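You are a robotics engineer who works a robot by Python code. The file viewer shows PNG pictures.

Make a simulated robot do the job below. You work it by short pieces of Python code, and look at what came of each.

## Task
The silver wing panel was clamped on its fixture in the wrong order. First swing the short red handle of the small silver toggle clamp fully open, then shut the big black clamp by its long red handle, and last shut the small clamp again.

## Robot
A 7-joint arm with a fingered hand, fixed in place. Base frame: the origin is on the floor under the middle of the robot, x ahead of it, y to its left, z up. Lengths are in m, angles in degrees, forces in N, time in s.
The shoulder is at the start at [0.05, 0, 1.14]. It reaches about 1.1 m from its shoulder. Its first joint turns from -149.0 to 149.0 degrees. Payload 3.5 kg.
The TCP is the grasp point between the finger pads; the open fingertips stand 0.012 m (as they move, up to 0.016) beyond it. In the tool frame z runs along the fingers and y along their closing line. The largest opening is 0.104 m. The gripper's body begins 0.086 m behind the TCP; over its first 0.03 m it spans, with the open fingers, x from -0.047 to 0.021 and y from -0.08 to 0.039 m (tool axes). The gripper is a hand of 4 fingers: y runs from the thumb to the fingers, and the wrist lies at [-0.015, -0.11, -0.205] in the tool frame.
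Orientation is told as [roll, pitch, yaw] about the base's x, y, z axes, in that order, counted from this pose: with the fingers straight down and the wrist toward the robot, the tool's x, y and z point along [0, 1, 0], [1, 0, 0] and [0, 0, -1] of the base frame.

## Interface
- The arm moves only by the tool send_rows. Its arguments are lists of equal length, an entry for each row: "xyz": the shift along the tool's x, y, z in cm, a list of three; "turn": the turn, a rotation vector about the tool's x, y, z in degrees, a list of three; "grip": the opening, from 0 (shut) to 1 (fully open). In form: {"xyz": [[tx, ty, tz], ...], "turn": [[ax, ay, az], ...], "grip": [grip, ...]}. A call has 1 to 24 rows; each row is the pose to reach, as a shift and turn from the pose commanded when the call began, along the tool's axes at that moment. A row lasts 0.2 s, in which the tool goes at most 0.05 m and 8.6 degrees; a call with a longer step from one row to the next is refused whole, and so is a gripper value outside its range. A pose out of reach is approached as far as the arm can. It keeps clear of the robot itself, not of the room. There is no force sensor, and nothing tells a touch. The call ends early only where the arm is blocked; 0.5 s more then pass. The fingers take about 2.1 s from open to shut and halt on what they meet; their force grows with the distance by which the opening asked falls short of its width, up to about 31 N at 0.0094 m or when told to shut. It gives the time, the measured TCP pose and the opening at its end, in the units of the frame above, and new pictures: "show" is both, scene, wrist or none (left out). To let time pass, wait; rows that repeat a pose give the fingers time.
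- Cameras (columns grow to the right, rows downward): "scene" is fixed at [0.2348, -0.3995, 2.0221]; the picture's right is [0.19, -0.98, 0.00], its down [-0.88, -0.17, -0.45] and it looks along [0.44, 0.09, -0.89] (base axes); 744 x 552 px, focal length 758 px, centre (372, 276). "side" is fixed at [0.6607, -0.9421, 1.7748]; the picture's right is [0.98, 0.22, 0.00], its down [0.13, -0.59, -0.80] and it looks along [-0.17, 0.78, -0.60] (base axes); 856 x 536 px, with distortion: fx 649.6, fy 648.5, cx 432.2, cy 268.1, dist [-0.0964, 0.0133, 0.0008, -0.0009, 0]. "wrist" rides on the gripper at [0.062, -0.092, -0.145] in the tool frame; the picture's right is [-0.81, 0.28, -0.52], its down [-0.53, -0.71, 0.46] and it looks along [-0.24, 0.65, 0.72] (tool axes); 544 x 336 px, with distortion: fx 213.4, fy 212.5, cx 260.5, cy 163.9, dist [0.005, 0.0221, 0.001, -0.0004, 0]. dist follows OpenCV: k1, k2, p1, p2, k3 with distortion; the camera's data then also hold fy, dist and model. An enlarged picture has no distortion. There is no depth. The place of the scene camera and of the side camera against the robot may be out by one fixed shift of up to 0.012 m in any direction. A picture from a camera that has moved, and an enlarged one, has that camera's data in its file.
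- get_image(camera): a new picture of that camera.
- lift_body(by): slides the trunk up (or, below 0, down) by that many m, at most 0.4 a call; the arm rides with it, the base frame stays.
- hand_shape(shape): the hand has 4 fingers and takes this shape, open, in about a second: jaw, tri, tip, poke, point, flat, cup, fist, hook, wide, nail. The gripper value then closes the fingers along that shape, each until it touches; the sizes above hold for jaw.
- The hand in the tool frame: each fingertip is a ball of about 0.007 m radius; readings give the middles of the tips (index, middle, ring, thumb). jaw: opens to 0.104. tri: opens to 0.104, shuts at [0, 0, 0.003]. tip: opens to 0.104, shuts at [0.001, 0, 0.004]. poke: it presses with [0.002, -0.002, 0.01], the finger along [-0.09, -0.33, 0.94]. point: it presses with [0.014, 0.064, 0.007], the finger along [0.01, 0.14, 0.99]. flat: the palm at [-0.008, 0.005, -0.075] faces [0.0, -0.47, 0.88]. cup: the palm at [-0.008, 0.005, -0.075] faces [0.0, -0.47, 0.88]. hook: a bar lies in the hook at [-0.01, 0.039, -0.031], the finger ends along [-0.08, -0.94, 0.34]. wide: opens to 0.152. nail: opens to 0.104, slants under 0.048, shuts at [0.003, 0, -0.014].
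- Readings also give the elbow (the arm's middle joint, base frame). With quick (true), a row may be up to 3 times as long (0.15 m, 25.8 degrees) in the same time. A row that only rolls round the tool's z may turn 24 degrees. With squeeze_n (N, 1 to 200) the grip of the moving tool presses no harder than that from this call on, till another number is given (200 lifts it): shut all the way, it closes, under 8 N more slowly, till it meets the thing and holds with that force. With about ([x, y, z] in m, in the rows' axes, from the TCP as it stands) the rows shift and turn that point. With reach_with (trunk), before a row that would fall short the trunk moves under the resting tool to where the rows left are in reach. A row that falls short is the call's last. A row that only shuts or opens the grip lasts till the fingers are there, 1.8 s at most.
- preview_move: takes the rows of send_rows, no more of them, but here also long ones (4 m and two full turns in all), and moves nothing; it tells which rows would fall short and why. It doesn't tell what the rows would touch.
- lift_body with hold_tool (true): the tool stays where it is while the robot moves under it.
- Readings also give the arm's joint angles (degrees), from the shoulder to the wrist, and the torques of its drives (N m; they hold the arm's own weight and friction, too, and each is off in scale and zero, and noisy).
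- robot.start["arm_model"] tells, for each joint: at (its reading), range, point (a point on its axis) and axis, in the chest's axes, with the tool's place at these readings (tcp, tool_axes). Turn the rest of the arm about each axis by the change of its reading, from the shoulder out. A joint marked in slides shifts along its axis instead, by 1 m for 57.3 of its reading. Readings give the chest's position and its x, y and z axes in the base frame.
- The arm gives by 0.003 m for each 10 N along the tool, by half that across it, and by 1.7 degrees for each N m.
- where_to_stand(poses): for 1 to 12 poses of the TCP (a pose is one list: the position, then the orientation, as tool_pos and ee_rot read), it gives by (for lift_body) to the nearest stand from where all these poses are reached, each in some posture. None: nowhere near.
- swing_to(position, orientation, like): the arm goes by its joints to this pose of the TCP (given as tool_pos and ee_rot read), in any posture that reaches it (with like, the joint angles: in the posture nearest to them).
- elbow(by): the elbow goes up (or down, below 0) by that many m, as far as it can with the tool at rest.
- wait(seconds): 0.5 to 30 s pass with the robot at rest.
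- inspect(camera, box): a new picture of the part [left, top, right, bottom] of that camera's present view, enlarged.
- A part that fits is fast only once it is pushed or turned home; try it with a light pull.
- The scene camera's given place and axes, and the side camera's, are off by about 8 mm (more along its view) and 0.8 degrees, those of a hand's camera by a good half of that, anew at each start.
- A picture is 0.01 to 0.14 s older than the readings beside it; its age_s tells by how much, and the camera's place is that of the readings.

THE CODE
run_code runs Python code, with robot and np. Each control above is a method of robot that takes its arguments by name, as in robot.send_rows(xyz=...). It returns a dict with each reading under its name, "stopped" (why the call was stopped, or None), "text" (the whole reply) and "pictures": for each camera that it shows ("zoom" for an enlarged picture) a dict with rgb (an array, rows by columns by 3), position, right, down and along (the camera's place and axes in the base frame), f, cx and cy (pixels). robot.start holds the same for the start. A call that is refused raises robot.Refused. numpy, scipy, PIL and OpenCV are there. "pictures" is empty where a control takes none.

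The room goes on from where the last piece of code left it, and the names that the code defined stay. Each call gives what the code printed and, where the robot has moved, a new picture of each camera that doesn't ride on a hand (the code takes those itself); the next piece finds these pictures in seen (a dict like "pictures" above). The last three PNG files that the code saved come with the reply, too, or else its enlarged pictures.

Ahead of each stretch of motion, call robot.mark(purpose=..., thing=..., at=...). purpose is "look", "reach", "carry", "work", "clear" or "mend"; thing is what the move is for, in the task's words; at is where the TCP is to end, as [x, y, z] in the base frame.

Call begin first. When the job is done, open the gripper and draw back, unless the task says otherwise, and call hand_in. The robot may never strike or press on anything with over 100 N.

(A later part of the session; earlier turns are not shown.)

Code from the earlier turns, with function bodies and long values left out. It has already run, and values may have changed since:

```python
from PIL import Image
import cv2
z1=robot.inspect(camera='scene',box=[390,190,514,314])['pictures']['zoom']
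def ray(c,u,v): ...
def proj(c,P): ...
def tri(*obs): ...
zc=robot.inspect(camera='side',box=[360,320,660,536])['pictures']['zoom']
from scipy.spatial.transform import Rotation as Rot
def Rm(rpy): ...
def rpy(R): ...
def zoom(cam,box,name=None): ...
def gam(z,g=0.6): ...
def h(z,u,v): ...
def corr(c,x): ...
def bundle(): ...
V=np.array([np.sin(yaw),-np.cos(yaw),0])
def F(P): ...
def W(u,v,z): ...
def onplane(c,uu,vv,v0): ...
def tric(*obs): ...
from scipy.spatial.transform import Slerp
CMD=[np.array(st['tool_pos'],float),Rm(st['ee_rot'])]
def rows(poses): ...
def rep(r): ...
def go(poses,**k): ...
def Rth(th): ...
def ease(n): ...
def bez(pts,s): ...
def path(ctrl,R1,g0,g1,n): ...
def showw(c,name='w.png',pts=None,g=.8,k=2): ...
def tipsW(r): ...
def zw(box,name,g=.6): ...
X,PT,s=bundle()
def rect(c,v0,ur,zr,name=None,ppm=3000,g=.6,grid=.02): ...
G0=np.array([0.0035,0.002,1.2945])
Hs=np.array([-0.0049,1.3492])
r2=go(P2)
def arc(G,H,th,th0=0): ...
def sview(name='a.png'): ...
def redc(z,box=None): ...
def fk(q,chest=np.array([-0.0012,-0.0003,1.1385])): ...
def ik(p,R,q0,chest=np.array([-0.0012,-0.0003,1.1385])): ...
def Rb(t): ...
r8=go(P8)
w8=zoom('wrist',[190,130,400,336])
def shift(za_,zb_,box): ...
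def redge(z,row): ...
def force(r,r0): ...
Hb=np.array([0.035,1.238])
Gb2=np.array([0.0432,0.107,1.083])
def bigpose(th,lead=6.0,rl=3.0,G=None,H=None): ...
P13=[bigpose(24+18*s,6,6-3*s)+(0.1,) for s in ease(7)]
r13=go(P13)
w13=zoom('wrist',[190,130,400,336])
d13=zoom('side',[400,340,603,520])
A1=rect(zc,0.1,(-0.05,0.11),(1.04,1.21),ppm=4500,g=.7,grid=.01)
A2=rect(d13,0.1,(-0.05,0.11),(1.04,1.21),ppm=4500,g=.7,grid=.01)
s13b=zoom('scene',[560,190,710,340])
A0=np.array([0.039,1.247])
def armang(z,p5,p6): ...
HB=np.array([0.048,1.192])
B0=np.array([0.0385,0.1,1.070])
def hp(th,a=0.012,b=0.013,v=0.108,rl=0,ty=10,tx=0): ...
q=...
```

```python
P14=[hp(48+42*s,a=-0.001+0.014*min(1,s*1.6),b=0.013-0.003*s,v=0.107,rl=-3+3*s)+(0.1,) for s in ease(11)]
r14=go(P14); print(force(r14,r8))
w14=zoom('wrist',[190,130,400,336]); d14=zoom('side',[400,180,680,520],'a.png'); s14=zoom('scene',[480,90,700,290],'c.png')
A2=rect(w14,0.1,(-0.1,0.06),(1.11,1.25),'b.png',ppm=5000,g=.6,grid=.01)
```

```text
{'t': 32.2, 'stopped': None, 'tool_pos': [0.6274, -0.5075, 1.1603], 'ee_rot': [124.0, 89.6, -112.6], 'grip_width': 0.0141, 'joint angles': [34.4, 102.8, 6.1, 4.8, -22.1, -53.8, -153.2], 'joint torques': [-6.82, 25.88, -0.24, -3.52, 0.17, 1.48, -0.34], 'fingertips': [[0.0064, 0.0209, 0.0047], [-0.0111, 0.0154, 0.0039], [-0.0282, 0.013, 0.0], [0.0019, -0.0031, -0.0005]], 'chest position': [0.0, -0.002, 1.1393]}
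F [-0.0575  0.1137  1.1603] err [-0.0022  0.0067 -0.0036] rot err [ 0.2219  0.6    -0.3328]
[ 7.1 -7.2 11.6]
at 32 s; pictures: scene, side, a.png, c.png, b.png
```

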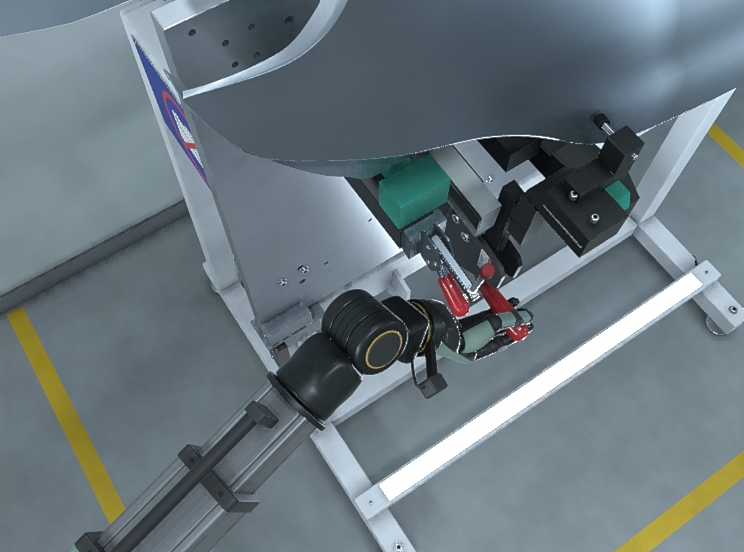

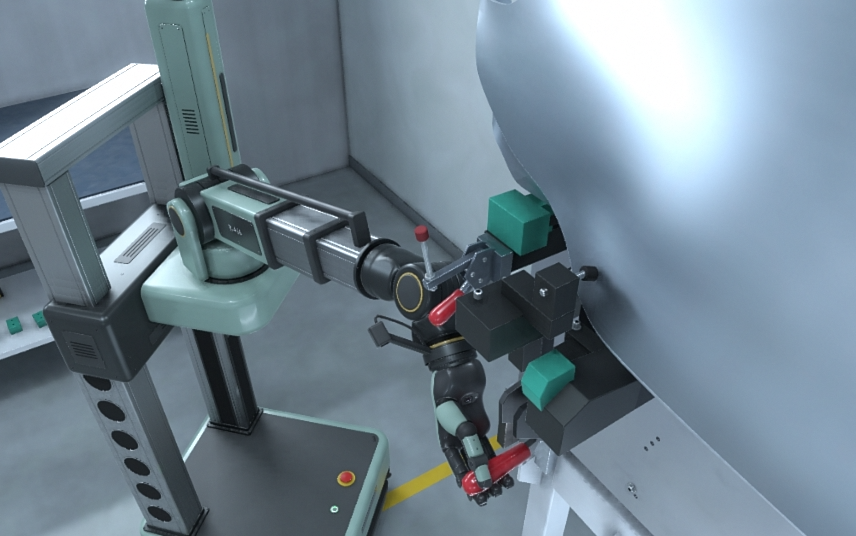

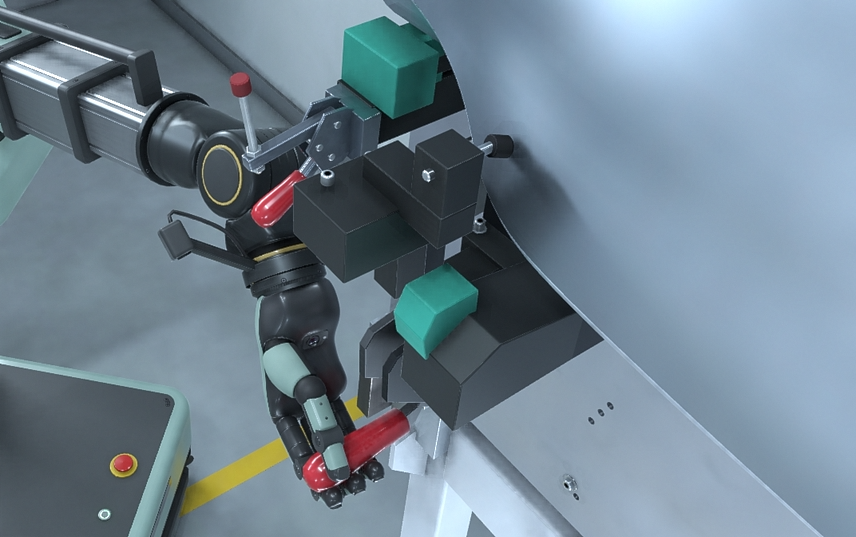

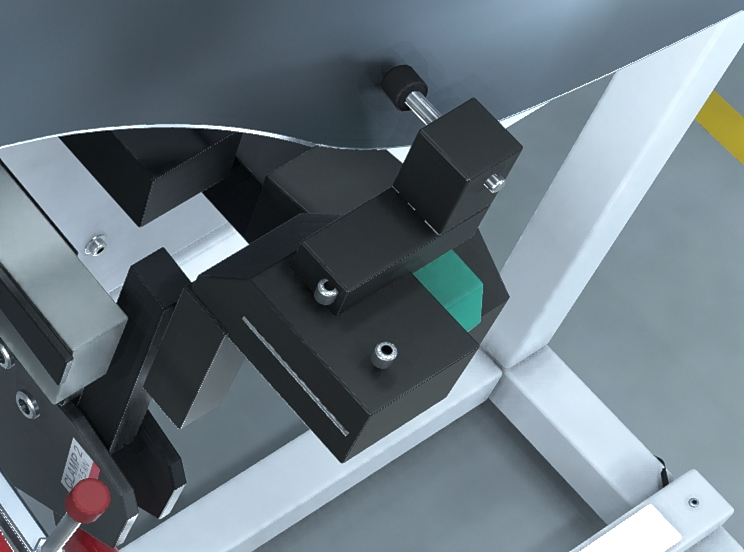

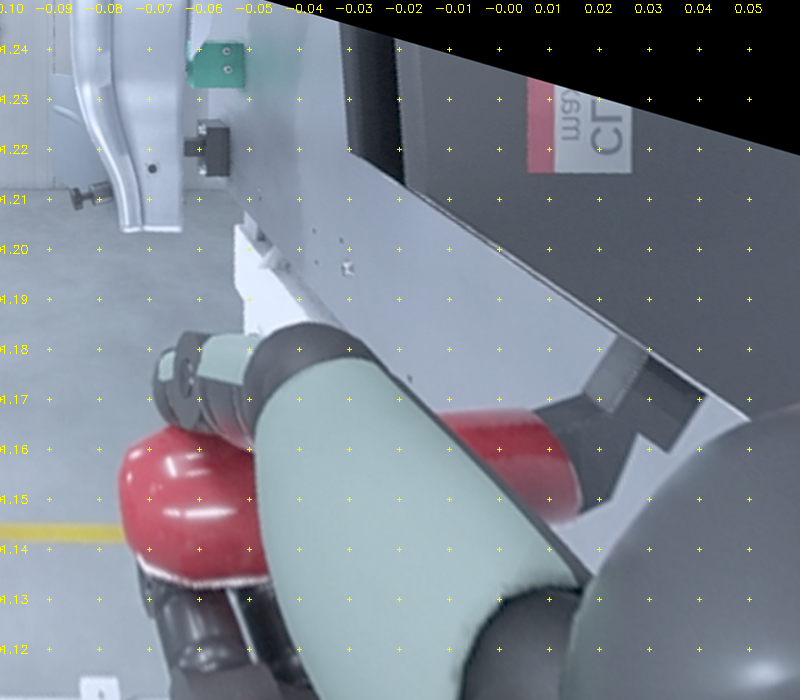

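```python
print(armang(s14,(523,147),(470,181)))
HB=np.array([0.053,1.193])
print(F(CMD[0]),F(hp(85.6,0.009,0.0133,0.107)[0]))
P15=[hp(85.6+22*s,a=0.009,b=0.0133,v=0.107,rl=4.4-3.4*s)+(0.1,) for s in ease(7)]
r15=go(P15); print(force(r15,r8))
w15=zoom('wrist',[190,130,400,336]); d15=zoom('side',[400,180,680,520],'a.png'); s15=zoom('scene',[480,90,700,290],'c.png')
A2=rect(w15,0.1,(-0.1,0.06),(1.13,1.27),'b.png',ppm=5000,g=.6,grid=.01)
print(shift(s14,s15,(430,90,530,200)))
```

```text
[(np.float64(56.4), np.float64(0.0001)), (np.float64(56.2), np.float64(0.0009))]
[-0.0553  0.107   1.1639] [-0.0552  0.107   1.164 ]
{'t': 34.6, 'stopped': 'stopped in row 7: the arm was blocked; the commanded pose is now the measured one', 'tool_pos': [0.6264, -0.5089, 1.1823], 'ee_rot': [101.8, 73.5, -134.8], 'grip_width': 0.0151, 'joint angles': [31.7, 102.9, 6.3, 5.0, -36.7, -56.5, -155.9], 'joint torques': [-1.72, 32.23, 5.48, 2.37, -2.89, 2.85, -0.38], 'fingertips': [[0.0047, 0.0257, 0.0054], [-0.0109, 0.016, 0.0038], [-0.0276, 0.0125, -0.0002], [0.0028, 0.0027, -0.0019]], 'chest position': [0.0011, -0.002, 1.1407]}
F [-0.0592  0.114   1.1823] err [-0.001   0.007  -0.0244] rot err [-0.0417  0.6556  2.1304]
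t: 34.6
tool_pos: [0.6264, -0.5089, 1.1823]
ee_rot: [101.8, 73.5, -134.8]
grip_width: 0.0151
shape: jaw
fingertips: [[0.0047, 0.0257, 0.0054], [-0.0109, 0.016, 0.0038], [-0.0276, 0.0125, -0.0002], [0.0028, 0.0027, -0.0019]]
joint angles: [31.7, 102.9, 6.3, 5.0, -36.7, -56.5, -155.9]
joint torques: [-1.72, 32.23, 5.48, 2.37, -2.89, 2.85, -0.38]
elbow: [0.4611, -0.2551, 1.2516]
joints allow a turn about the tool's z of: [100.0, -50.0]
trunk travel left (down, up): [-0.624, 0.086]
chest position: [0.0011, -0.002, 1.1407]
chest axes: [[1.0, 0.0, -0.0014], [0.0, 1.0, 0.002], [0.0014, -0.002, 1.0]]
stopped in row 7: the arm was blocked; the commanded pose is now the measured one
[ 0.8 -1.9 20.4]
(0.859, array([ 0.84, -1.79]))
at 35 s; pictures: scene, side, a.png, c.png, b.png
```

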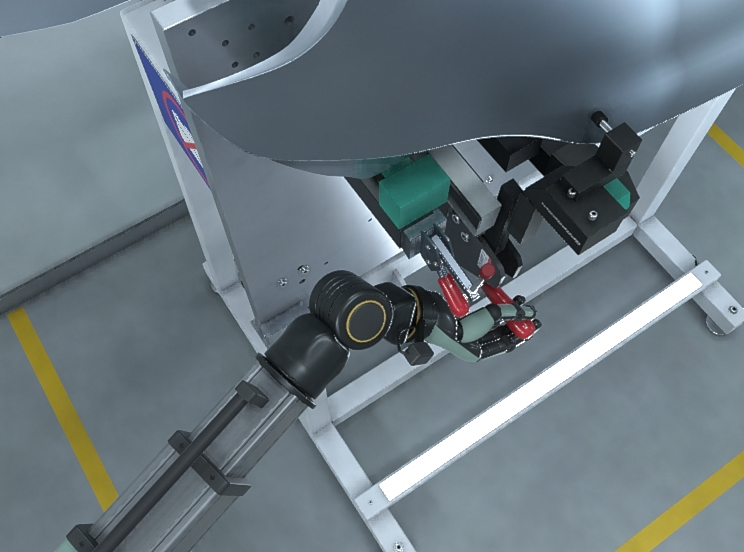

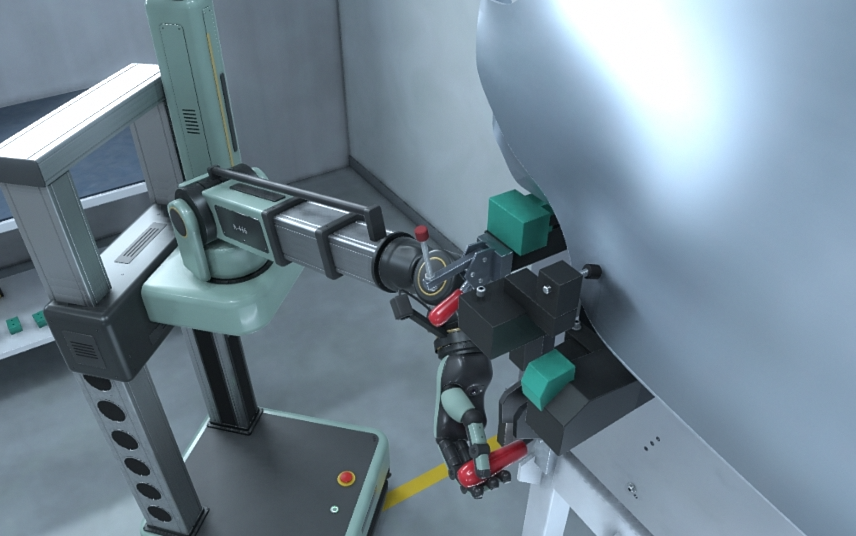

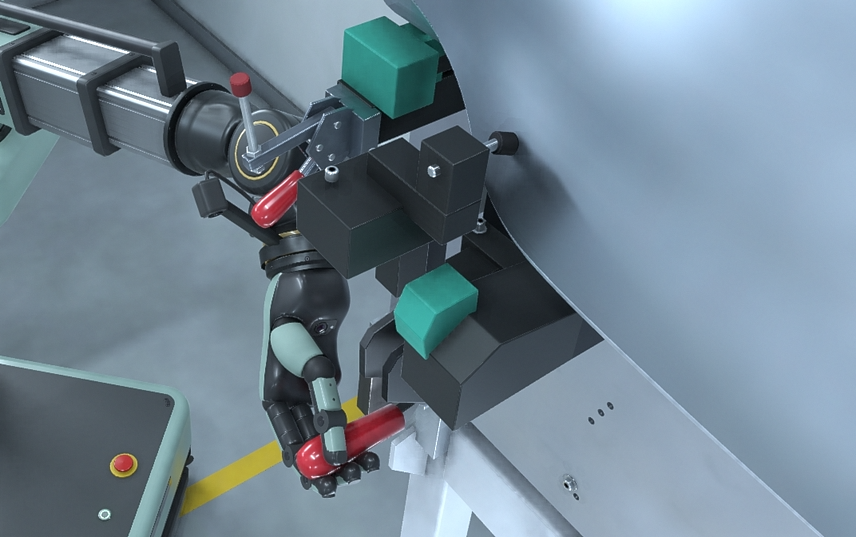

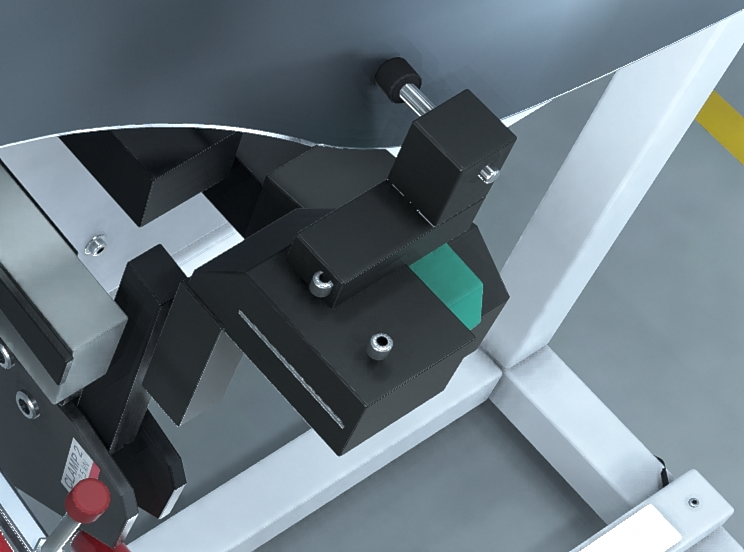

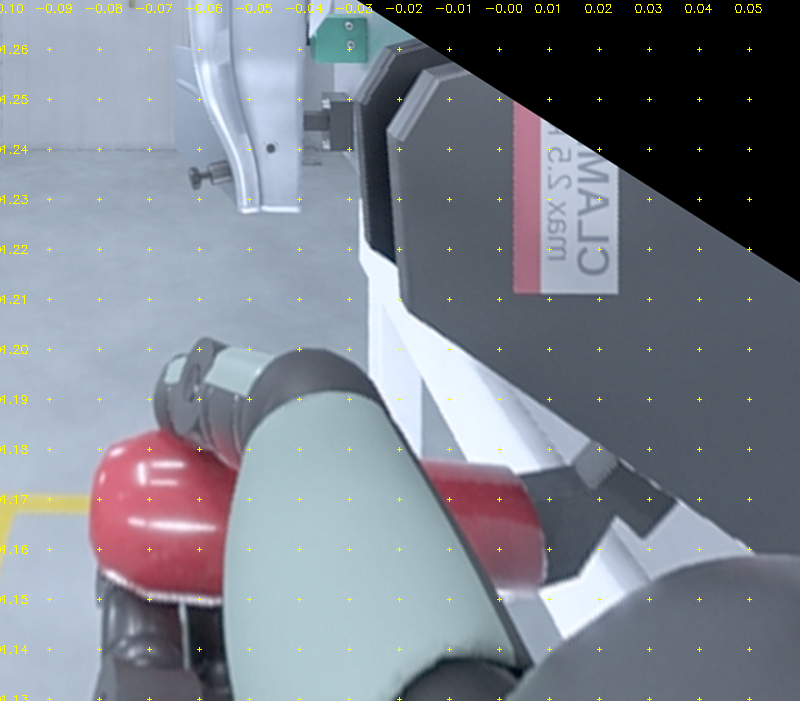

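```python
r=robot.get_image(camera='side'); print(r['text'])
zs15=zoom('side',[545,235,645,335],'a.png')
zs15b=zoom('scene',[565,95,665,195],'b.png')
print(armang(s15,(516,138),(463,173)))
print(armang(d15,(452,176),(419,141)), armang(d14,(448,180),(416,144)))
dh15=zoom('side',[440,410,560,510],'c.png')
```

```text
taken
[(np.float64(57.2), np.float64(-0.0007)), (np.float64(56.9), np.float64(-0.0002))]
[(np.float64(56.3), np.float64(0.0017)), (np.float64(56.4), np.float64(0.0085))] [(np.float64(55.6), np.float64(0.0013)), (np.float64(56.0), np.float64(0.0081))]
at 35 s; pictures: a.png, b.png, c.png
```

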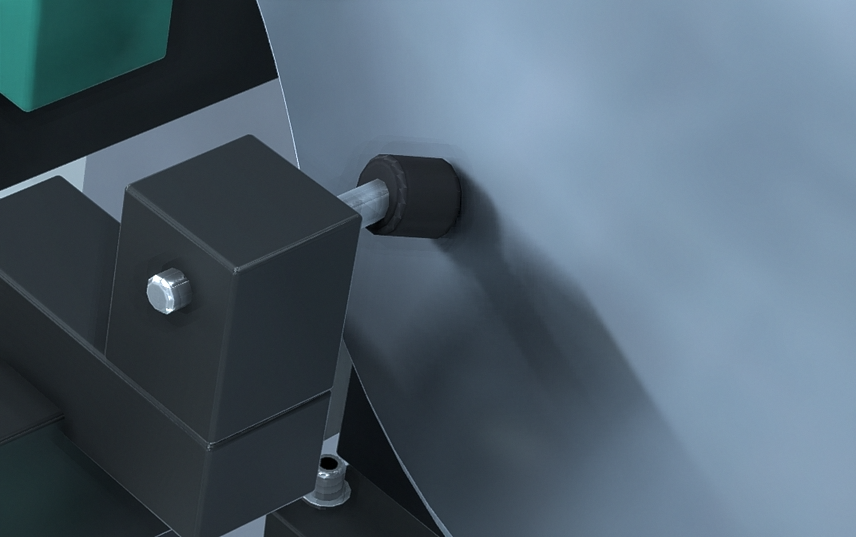

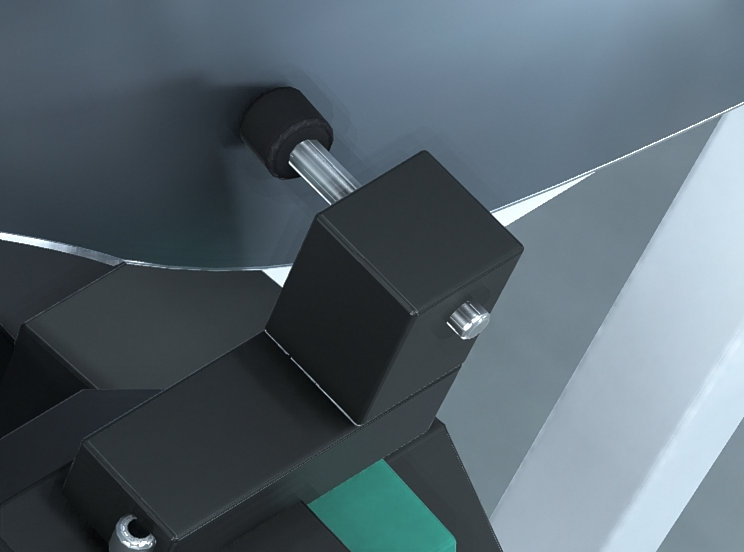

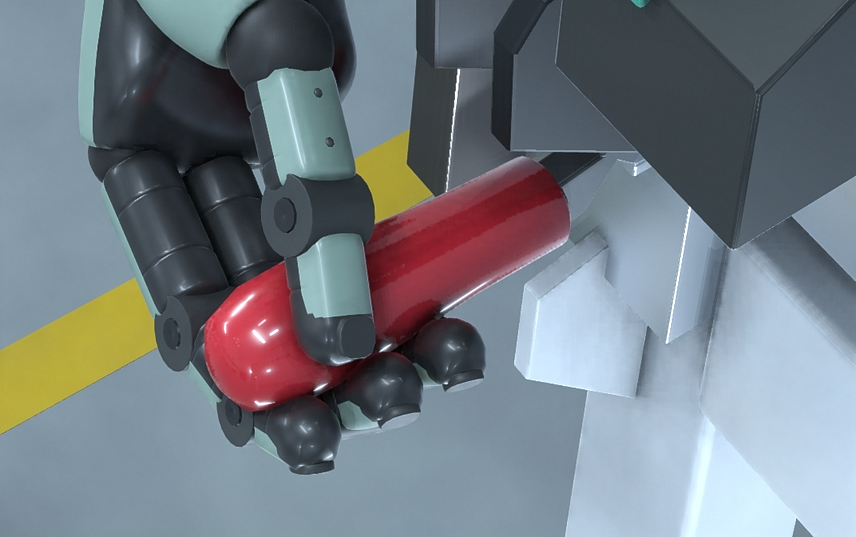

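```python
CMD[0]=np.array(r15['tool_pos'],float); CMD[1]=Rm(r15['ee_rot'])
pN,RN=hp(93,a=0.009,b=0.001,v=0.110,rl=2)
print(F(CMD[0]),F(pN))
robot.mark(purpose='clear',thing='long red handle of the big black clamp',at=(pN-0.05*V).tolist())
sl=Slerp([0,1],Rot.from_matrix([CMD[1],RN]))
P16=[(CMD[0]+(pN-CMD[0])*s,sl(s).as_matrix(),g) for s,g in ((0.1,0.22),(0.35,0.34),(0.65,0.45),(0.9,0.52))]
P16+=[(pN-d*V,RN,0.52) for d in (0.006,0.018,0.034,0.05)]
r16=go(P16); print(force(r16,r8))
dh16=zoom('side',[440,410,560,510],'c.png'); zs16=zoom('side',[545,235,645,335],'a.png')
print(shift(zs15,zs16,(130,130,360,440)), shift(dh15,dh16,(440,150,600,260)))
w16=zoom('wrist',[190,130,400,336]); rect(w16,0.1,(-0.1,0.06),(1.13,1.27),'b.png',ppm=5000,g=.6,grid=.01);
```

```text
[-0.0592  0.114   1.1823] [-0.0587  0.11    1.1659]
{'t': 36.7, 'stopped': None, 'tool_pos': [0.5855, -0.4669, 1.1702], 'ee_rot': [97.8, 84.3, -138.0], 'grip_width': 0.0551, 'joint angles': [32.5, 104.7, 4.7, 3.4, -26.4, -57.0, -154.8], 'joint torques': [-0.35, 16.44, 9.74, 6.23, -0.54, 0.69, -0.15], 'fingertips': [[0.0057, 0.0339, 0.0044], [-0.0112, 0.0345, 0.0036], [-0.027, 0.035, -0.0005], [-0.0002, -0.0343, 0.0023]], 'chest position': [0.0, -0.0008, 1.1388]}
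F [-0.0594  0.0554  1.1702] err [-0.0007 -0.0046  0.0043] rot err [-0.0759 -0.2087 -0.7203]
[-0.3  7.5 -0.2]
(0.999, array([ 0.04, -0.05])) (0.996, array([0.03, 0.05]))
at 37 s; pictures: scene, side, c.png, a.png, b.png
```

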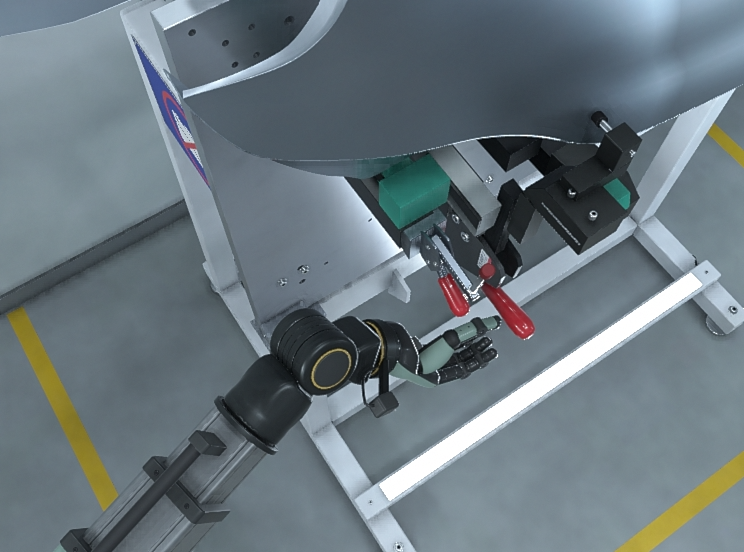

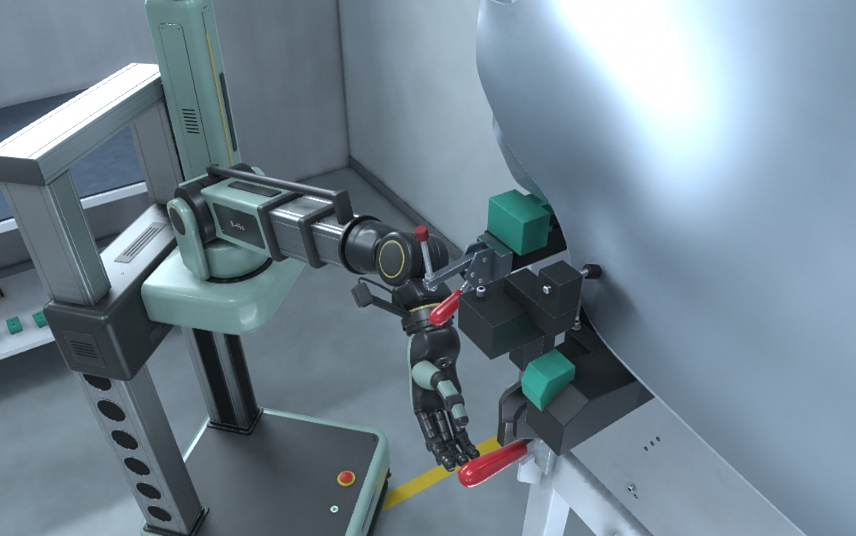

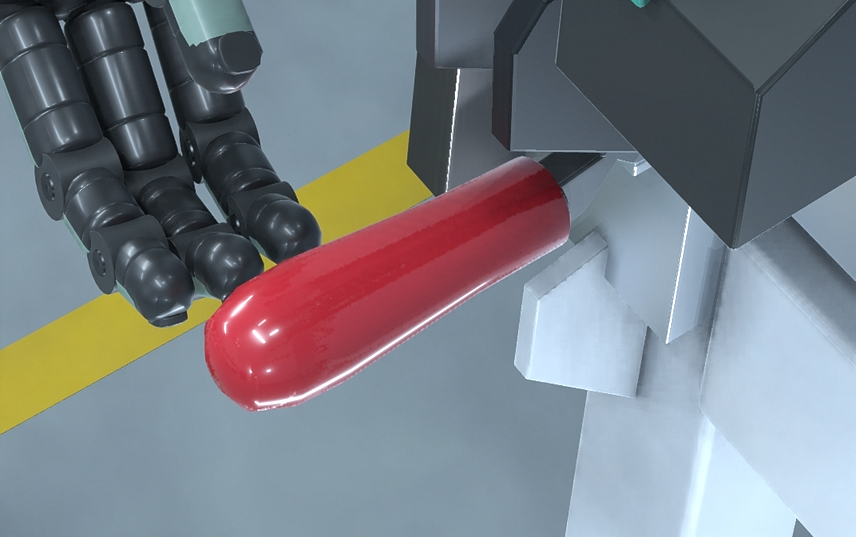

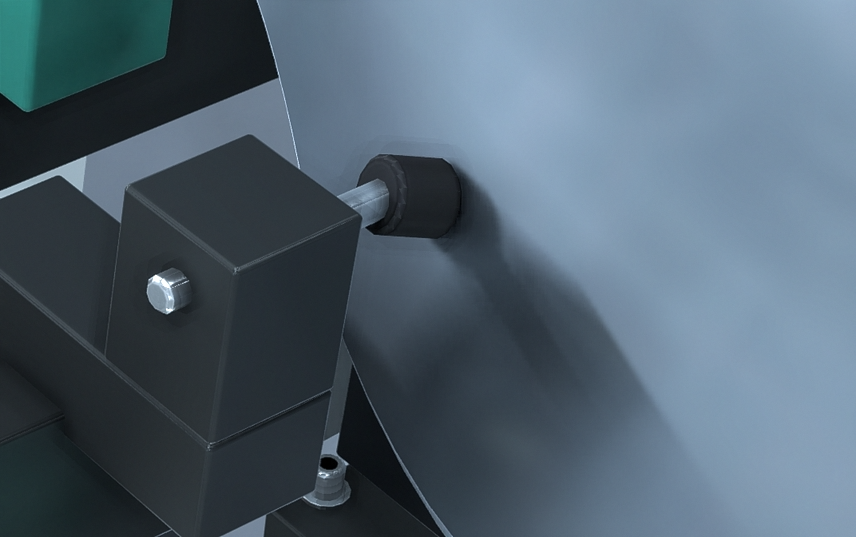

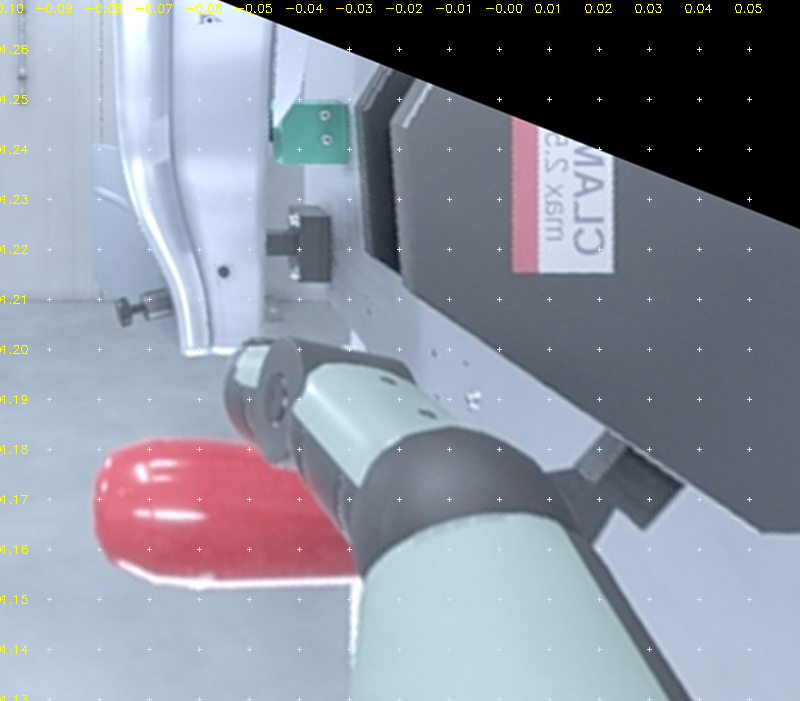

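```python
def topcap(z,box):
    # fit handle angle from the red silhouette near its root and ball: render capsule for candidate angles
    a=z['rgb'].astype(int); m=((a[...,0]-a[...,1])>22); M=np.zeros_like(m); l,t,r_,b=box; M[t:b,l:r_]=m[t:b,l:r_]
    ys,xs=np.nonzero(M); return xs,ys
for z in (d14,d15):
    xs,ys=topcap(z,(280,395,420,510))
    # silhouette extremes
    print('ball left-most',xs.min(),ys[xs<=xs.min()+1].mean(),'root top',xs[ys<=ys.min()+1].mean(),ys.min())
    f=onplane(z,xs.min()+17.5,ys[xs<=xs.min()+1].mean()-1,0.1); d=f[[0,2]]-HB; print(f,np.degrees(np.arctan2(-d[0],-d[1])),np.linalg.norm(d))
cc,sh=shift(d14,d15,(418,160,445,190)); print(cc,sh)
for z,p in ((d14,(428,176)),(d15,(433,171.5))):
    f=onplane(z,*p,0.165); d=f[[0,2]]-A0; print(f,np.degrees(np.arctan2(d[1],-d[0])))
for a,b in [((249,135),(317,215)),((360,215),(426,151)),((236,270),(523,247)),((127,188),(413,313))]: print(tric((zs15,*a),(zs15b,*b)))

CMD[0]=np.array(r16['tool_pos'],float); CMD[1]=Rm(r16['ee_rot'])
Gs=np.array([-0.0472,0.002,1.3148])
P17=path([W(-0.06,-0.04,1.175),W(-0.055,-0.075,1.30),W(Gs[0],-0.032,Gs[2])],Rth(60),0.52,0.28,13)
hand=np.array([[0,-0.03,0.003],[0,-0.045,-0.03],[0,-0.06,-0.06],[0,-0.08,-0.1],[0.02,-0.08,-0.1],[-0.045,-0.06,-0.1],[0.006,0.03,0.004],[-0.028,0.03,0],[0.062,-0.092,-0.145]])
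obst=np.array([W(u,0,z) for u,z in [(-0.051,1.312),(-0.036,1.32),(-0.022,1.329),(-0.056,1.354),(-0.066,1.364),(-0.03,1.37)]])
for p,R,g in P17:
    Pw=p+hand@R.T; print(F(p),np.linalg.norm(Pw[:,None]-obst[None],axis=2).min().round(3))
print(robot.preview_move(**rows(P17))['text'])
```

```text
ball left-most 302 470.7826086956522 root top 395.3636363636364 409
[-0.0665  0.1     1.1534] 71.67784217579005 0.12583762691242864
ball left-most 296 458.56666666666666 root top 391.6842105263158 406
[-0.0724  0.1     1.1719] 80.46115719104937 0.12714239129540705
0.995 [ 5.5  -4.21]
[-0.0629  0.165   1.4637] 64.82810526299976
[-0.06    0.165   1.4653] 65.60608728101673
(array([-0.033 ,  0.1499,  1.4732]), [0.0002, 0.0002])
(array([-0.0327,  0.1728,  1.4734]), [0.0001, 0.0001])
(array([-0.0554,  0.1733,  1.4733]), [0.0001, 0.0001])
(array([-0.0557,  0.1504,  1.4728]), [0.0003, 0.0003])
[-0.0595  0.0424  1.1716] 0.083
[-0.0594  0.0264  1.1757] 0.084
[-0.0592  0.0092  1.1835] 0.085
[-0.0588 -0.0077  1.1953] 0.081
[-0.058  -0.0229  1.2109] 0.075
[-0.057  -0.0353  1.2291] 0.064
[-0.0558 -0.0441  1.2485] 0.055
[-0.0544 -0.049   1.2672] 0.051
[-0.0528 -0.0501  1.2838] 0.049
[-0.0512 -0.0479  1.297 ] 0.048
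[-0.0496 -0.0433  1.3064] 0.046
[-0.0483 -0.0375  1.312 ] 0.039
[-0.0472 -0.032   1.3148] 0.032
every row is in reach
fingertips at the last pose, as now bent (base frame): [[0.545, -0.39, 1.284], [0.556, -0.38, 1.292], [0.563, -0.367, 1.3], [0.523, -0.41, 1.347]]
at 37 s; pictures: scene, side
```

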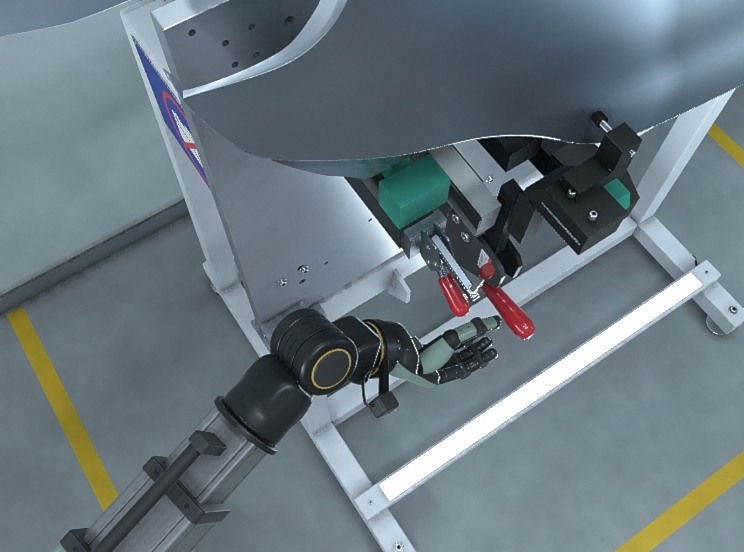

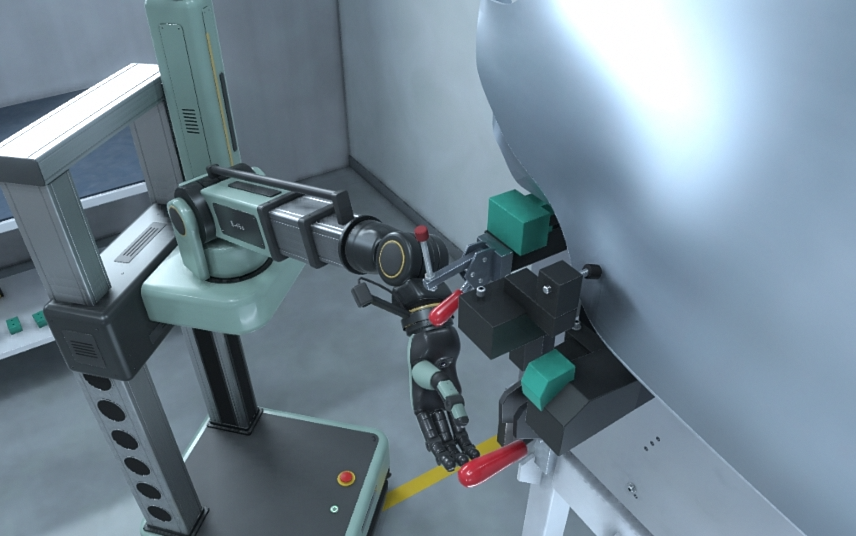

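```python
robot.mark(purpose='reach',thing='short red handle of the small silver toggle clamp',at=W(*Gs).tolist())
r17=go(P17)
d17=sview('a.png'); w17=zoom('wrist',[200,140,380,336])
im=cv2.resize(gam(w17,.7),None,fx=2,fy=2,interpolation=cv2.INTER_CUBIC)
for p in proj(corr(w17,X),np.vstack([tipsW(r17),tipsW(r17)+0.034*V,W(-0.0505,0,1.3125)])): cv2.circle(im,(int(p[0]*2),int(p[1]*2)),4,(255,255,0),-1)
Image.fromarray(im).save('b.png')
print(redc(d17))
```

```text
{'t': 39.8, 'stopped': None, 'tool_pos': [0.533, -0.397, 1.3165], 'ee_rot': [-89.6, 59.7, 44.3], 'grip_width': 0.0294, 'joint angles': [41.7, 123.9, 3.5, 2.3, 15.1, -67.3, -158.5], 'joint torques': [-0.14, 13.1, 20.87, 14.08, 0.2, 0.99, -0.12], 'fingertips': [[0.0061, 0.0224, 0.0043], [-0.0095, 0.0219, 0.0039], [-0.0271, 0.0222, 0.0008], [-0.0002, -0.023, 0.0031]], 'chest position': [-0.0001, -0.0009, 1.1388]}
F [-0.0486 -0.0314  1.3165] err [-0.0014  0.0006  0.0017] rot err [-0.1517  0.1406  0.2995]
[(np.int32(1443), array([261.7, 194. ])), (np.int32(5285), array([335. , 426.5]))]
at 40 s; pictures: scene, side, a.png, b.png
```

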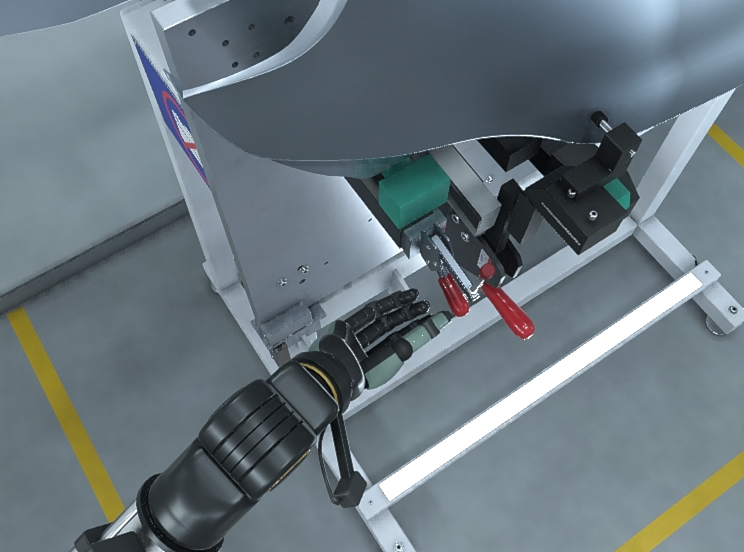

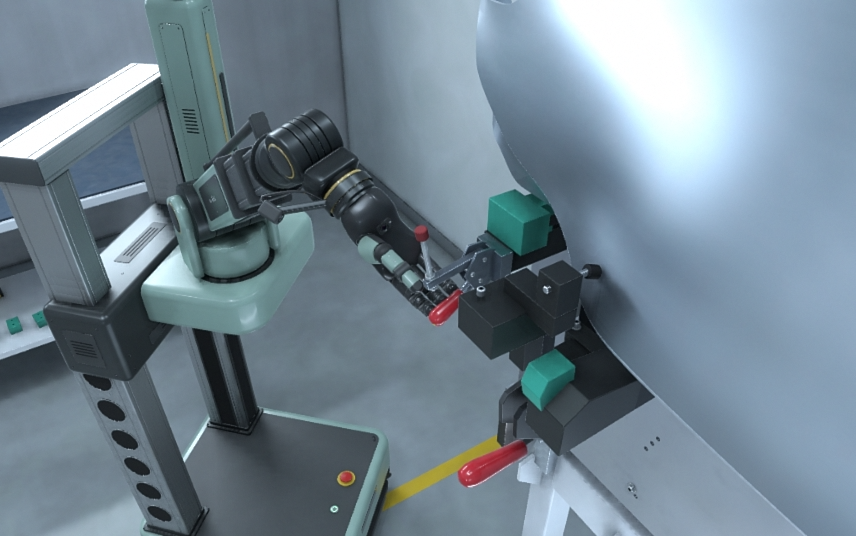

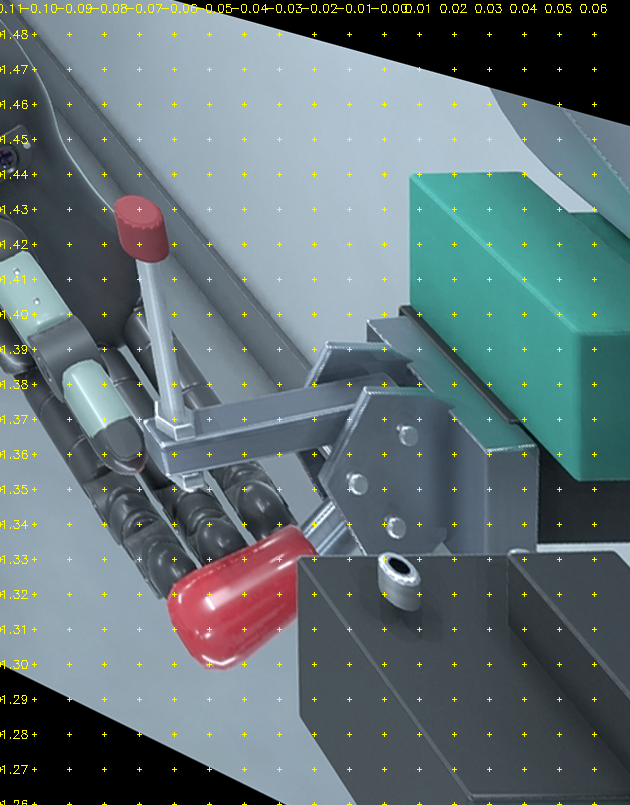

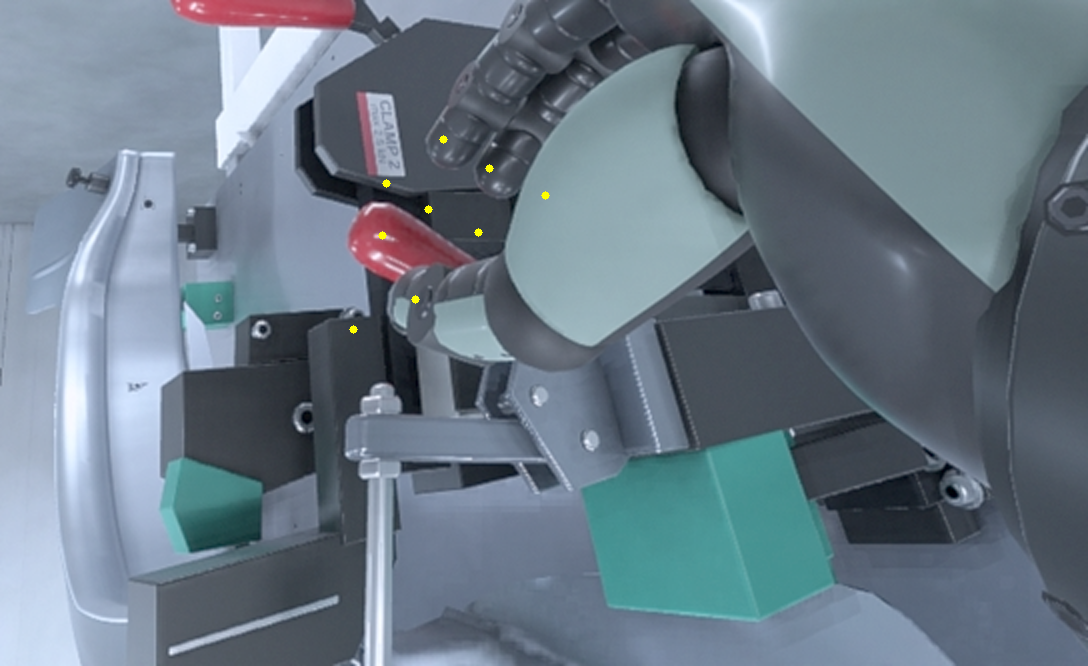

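```python
CMD[0]=CMD[0]+0.8*(np.array(r17['tool_pos'])-CMD[0])
P18=path([W(Gs[0],-0.015,Gs[2]),W(*Gs)],Rth(60),0.28,0.26,4)+[(W(*Gs),Rth(60),0.135)]
r18=go(P18)
robot.mark(purpose='work',thing='short red handle of the small silver toggle clamp',at=W(*(G0+[0.005,0,0])).tolist())
off=Gs-arc(G0,Hs,60)
P19=[(W(*(arc(G0,Hs,60*(1-s))+off*(1-s))),Rth(60*(1-s)),0.135) for s in np.r_[0.04,np.linspace(0.12,0.92,9),0.98]]
P19+=[(W(*(G0+[du,0,0.0003])),Rth(0),0.135) for du in (0.002,0.005)]
r19=go(P19); print(force(r19,r2))
s19=zoom('scene',[390,190,514,314],'a.png'); d19=zoom('side',[420,160,620,360],'b.png'); w19=zw([200,140,340,280],'c.png')
print(shift(z1,s19,(290,40,370,150)))
```

```text
{'t': 42.1, 'stopped': None, 'tool_pos': [0.5585, -0.4189, 1.3155], 'ee_rot': [-89.6, 59.8, 44.2], 'grip_width': 0.0153, 'joint angles': [41.8, 121.7, 4.3, 3.1, 15.5, -65.1, -159.3], 'joint torques': [-0.38, 14.39, 18.79, 12.3, 0.09, 0.74, -0.11], 'fingertips': [[0.0063, 0.0132, 0.0029], [-0.0113, 0.0151, 0.0031], [-0.0266, 0.0136, 0.0011], [-0.0003, -0.0128, 0.002]], 'chest position': [0.0, -0.0009, 1.1388]}
F [-0.0455  0.0021  1.3155] err [0.0017 0.0001 0.0007] rot err [-0.101   0.227   0.1996]
{'t': 45.3, 'stopped': None, 'tool_pos': [0.5951, -0.3824, 1.2944], 'ee_rot': [-89.9, -0.2, 43.7], 'grip_width': 0.0154, 'joint angles': [43.6, 110.7, 2.9, 1.7, 62.5, -39.5, -146.0], 'joint torques': [-4.53, 13.5, 14.54, 9.74, 1.08, -0.41, -0.06], 'fingertips': [[0.006, 0.0102, 0.0036], [-0.011, 0.0138, 0.0031], [-0.027, 0.0101, 0.0007], [-0.0012, -0.0191, 0.0029]], 'chest position': [-0.0012, -0.0011, 1.1404]}
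F [0.0062 0.0013 1.2944] err [-0.0023 -0.0007 -0.0004] rot err [0.2998 0.0995 0.2003]
[ 4.8  2.3 -0. ]
(0.984, array([0.18, 0.25]))
at 45 s; pictures: scene, side, a.png, b.png, c.png
```

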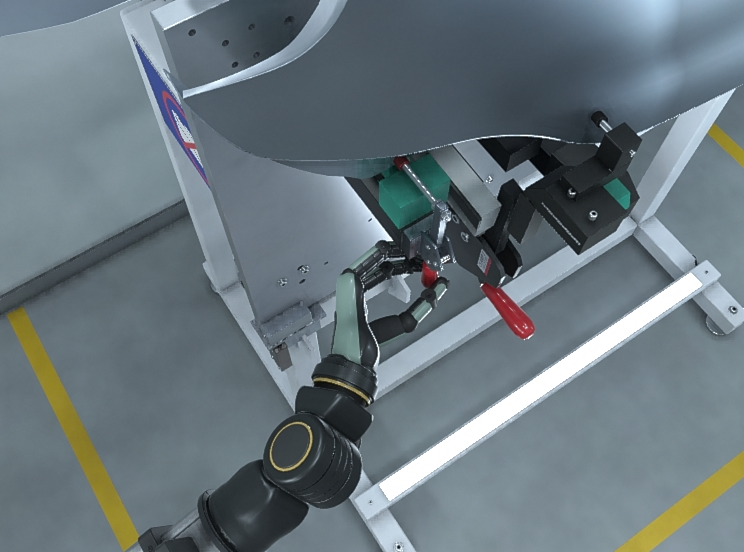

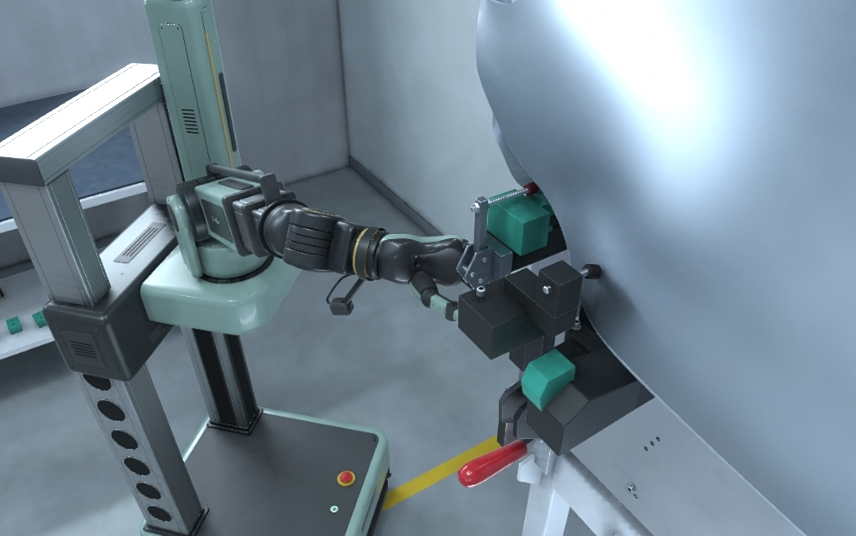

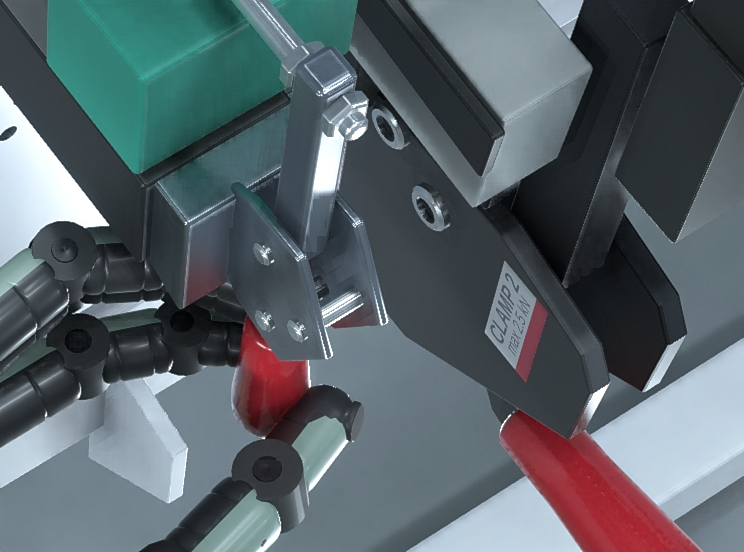

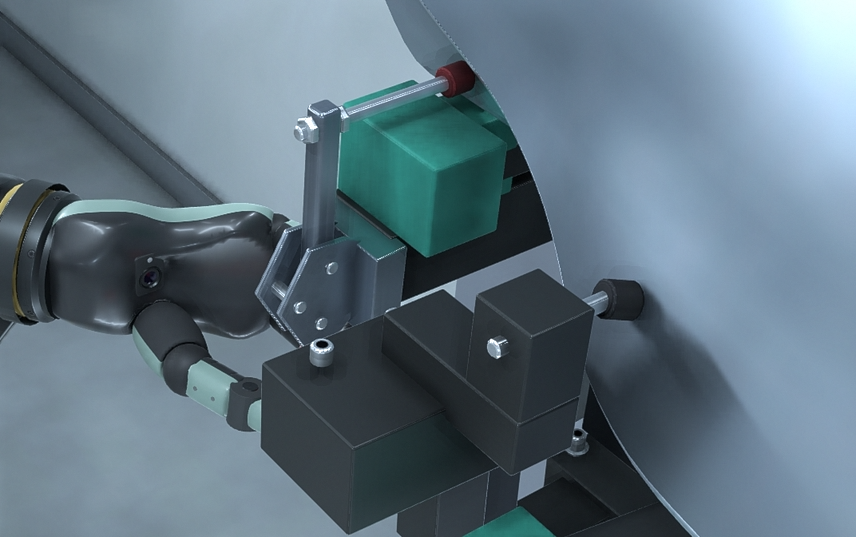

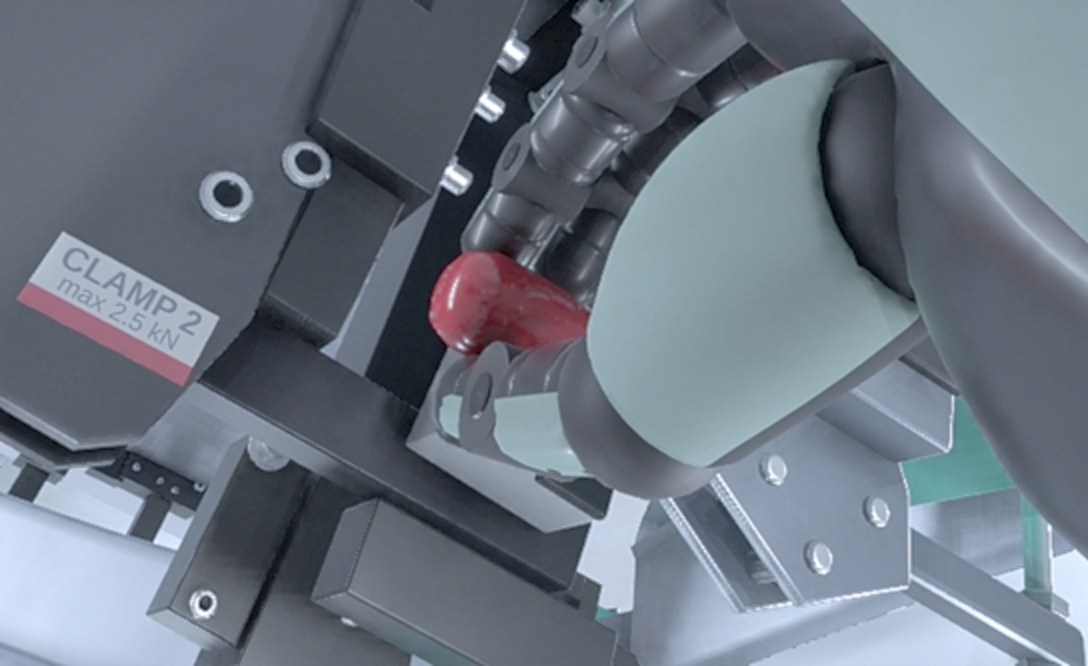

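```python
P20=[(W(*(G0+[du,0,0.0005])),Rth(0),0.135) for du in (0.008,0.011,0.013)]
r20=go(P20); print(force(r20,r2))
s20=zoom('scene',[390,190,514,314])
Image.fromarray(np.hstack([cv2.resize(z['rgb'][290:460,200:340],None,fx=3,fy=3,interpolation=cv2.INTER_CUBIC) for z in (z1,s19,s20)])).save('a.png')
for row in (370,385,400): print(row,[np.where((z['rgb'][row,200:300,0].astype(int)-z['rgb'][row,200:300,1])>15)[0].min()+200 for z in (z1,s19,s20)])
```

```text
{'t': 46.6, 'stopped': None, 'tool_pos': [0.5991, -0.3796, 1.2951], 'ee_rot': [-89.9, -0.5, 43.5], 'grip_width': 0.0144, 'joint angles': [42.7, 110.7, 2.9, 1.7, 61.7, -38.5, -145.2], 'joint torques': [-8.76, 14.04, 14.26, 9.4, 1.76, -1.69, 0.05], 'fingertips': [[0.006, 0.0139, 0.004], [-0.0114, 0.0138, 0.0039], [-0.0278, 0.0145, 0.0004], [-0.0001, -0.0232, 0.0041]], 'chest position': [-0.0027, -0.0014, 1.1386]}
F [0.011  0.002  1.2951] err [-0.0055  0.      0.0001] rot err [0.4996 0.0978 0.5004]
[11.2  1.3  0.6]
370 [np.int64(227), np.int64(240), np.int64(239)]
385 [np.int64(224), np.int64(238), np.int64(237)]
400 [np.int64(226), np.int64(237), np.int64(236)]
at 47 s; pictures: scene, side, a.png
```

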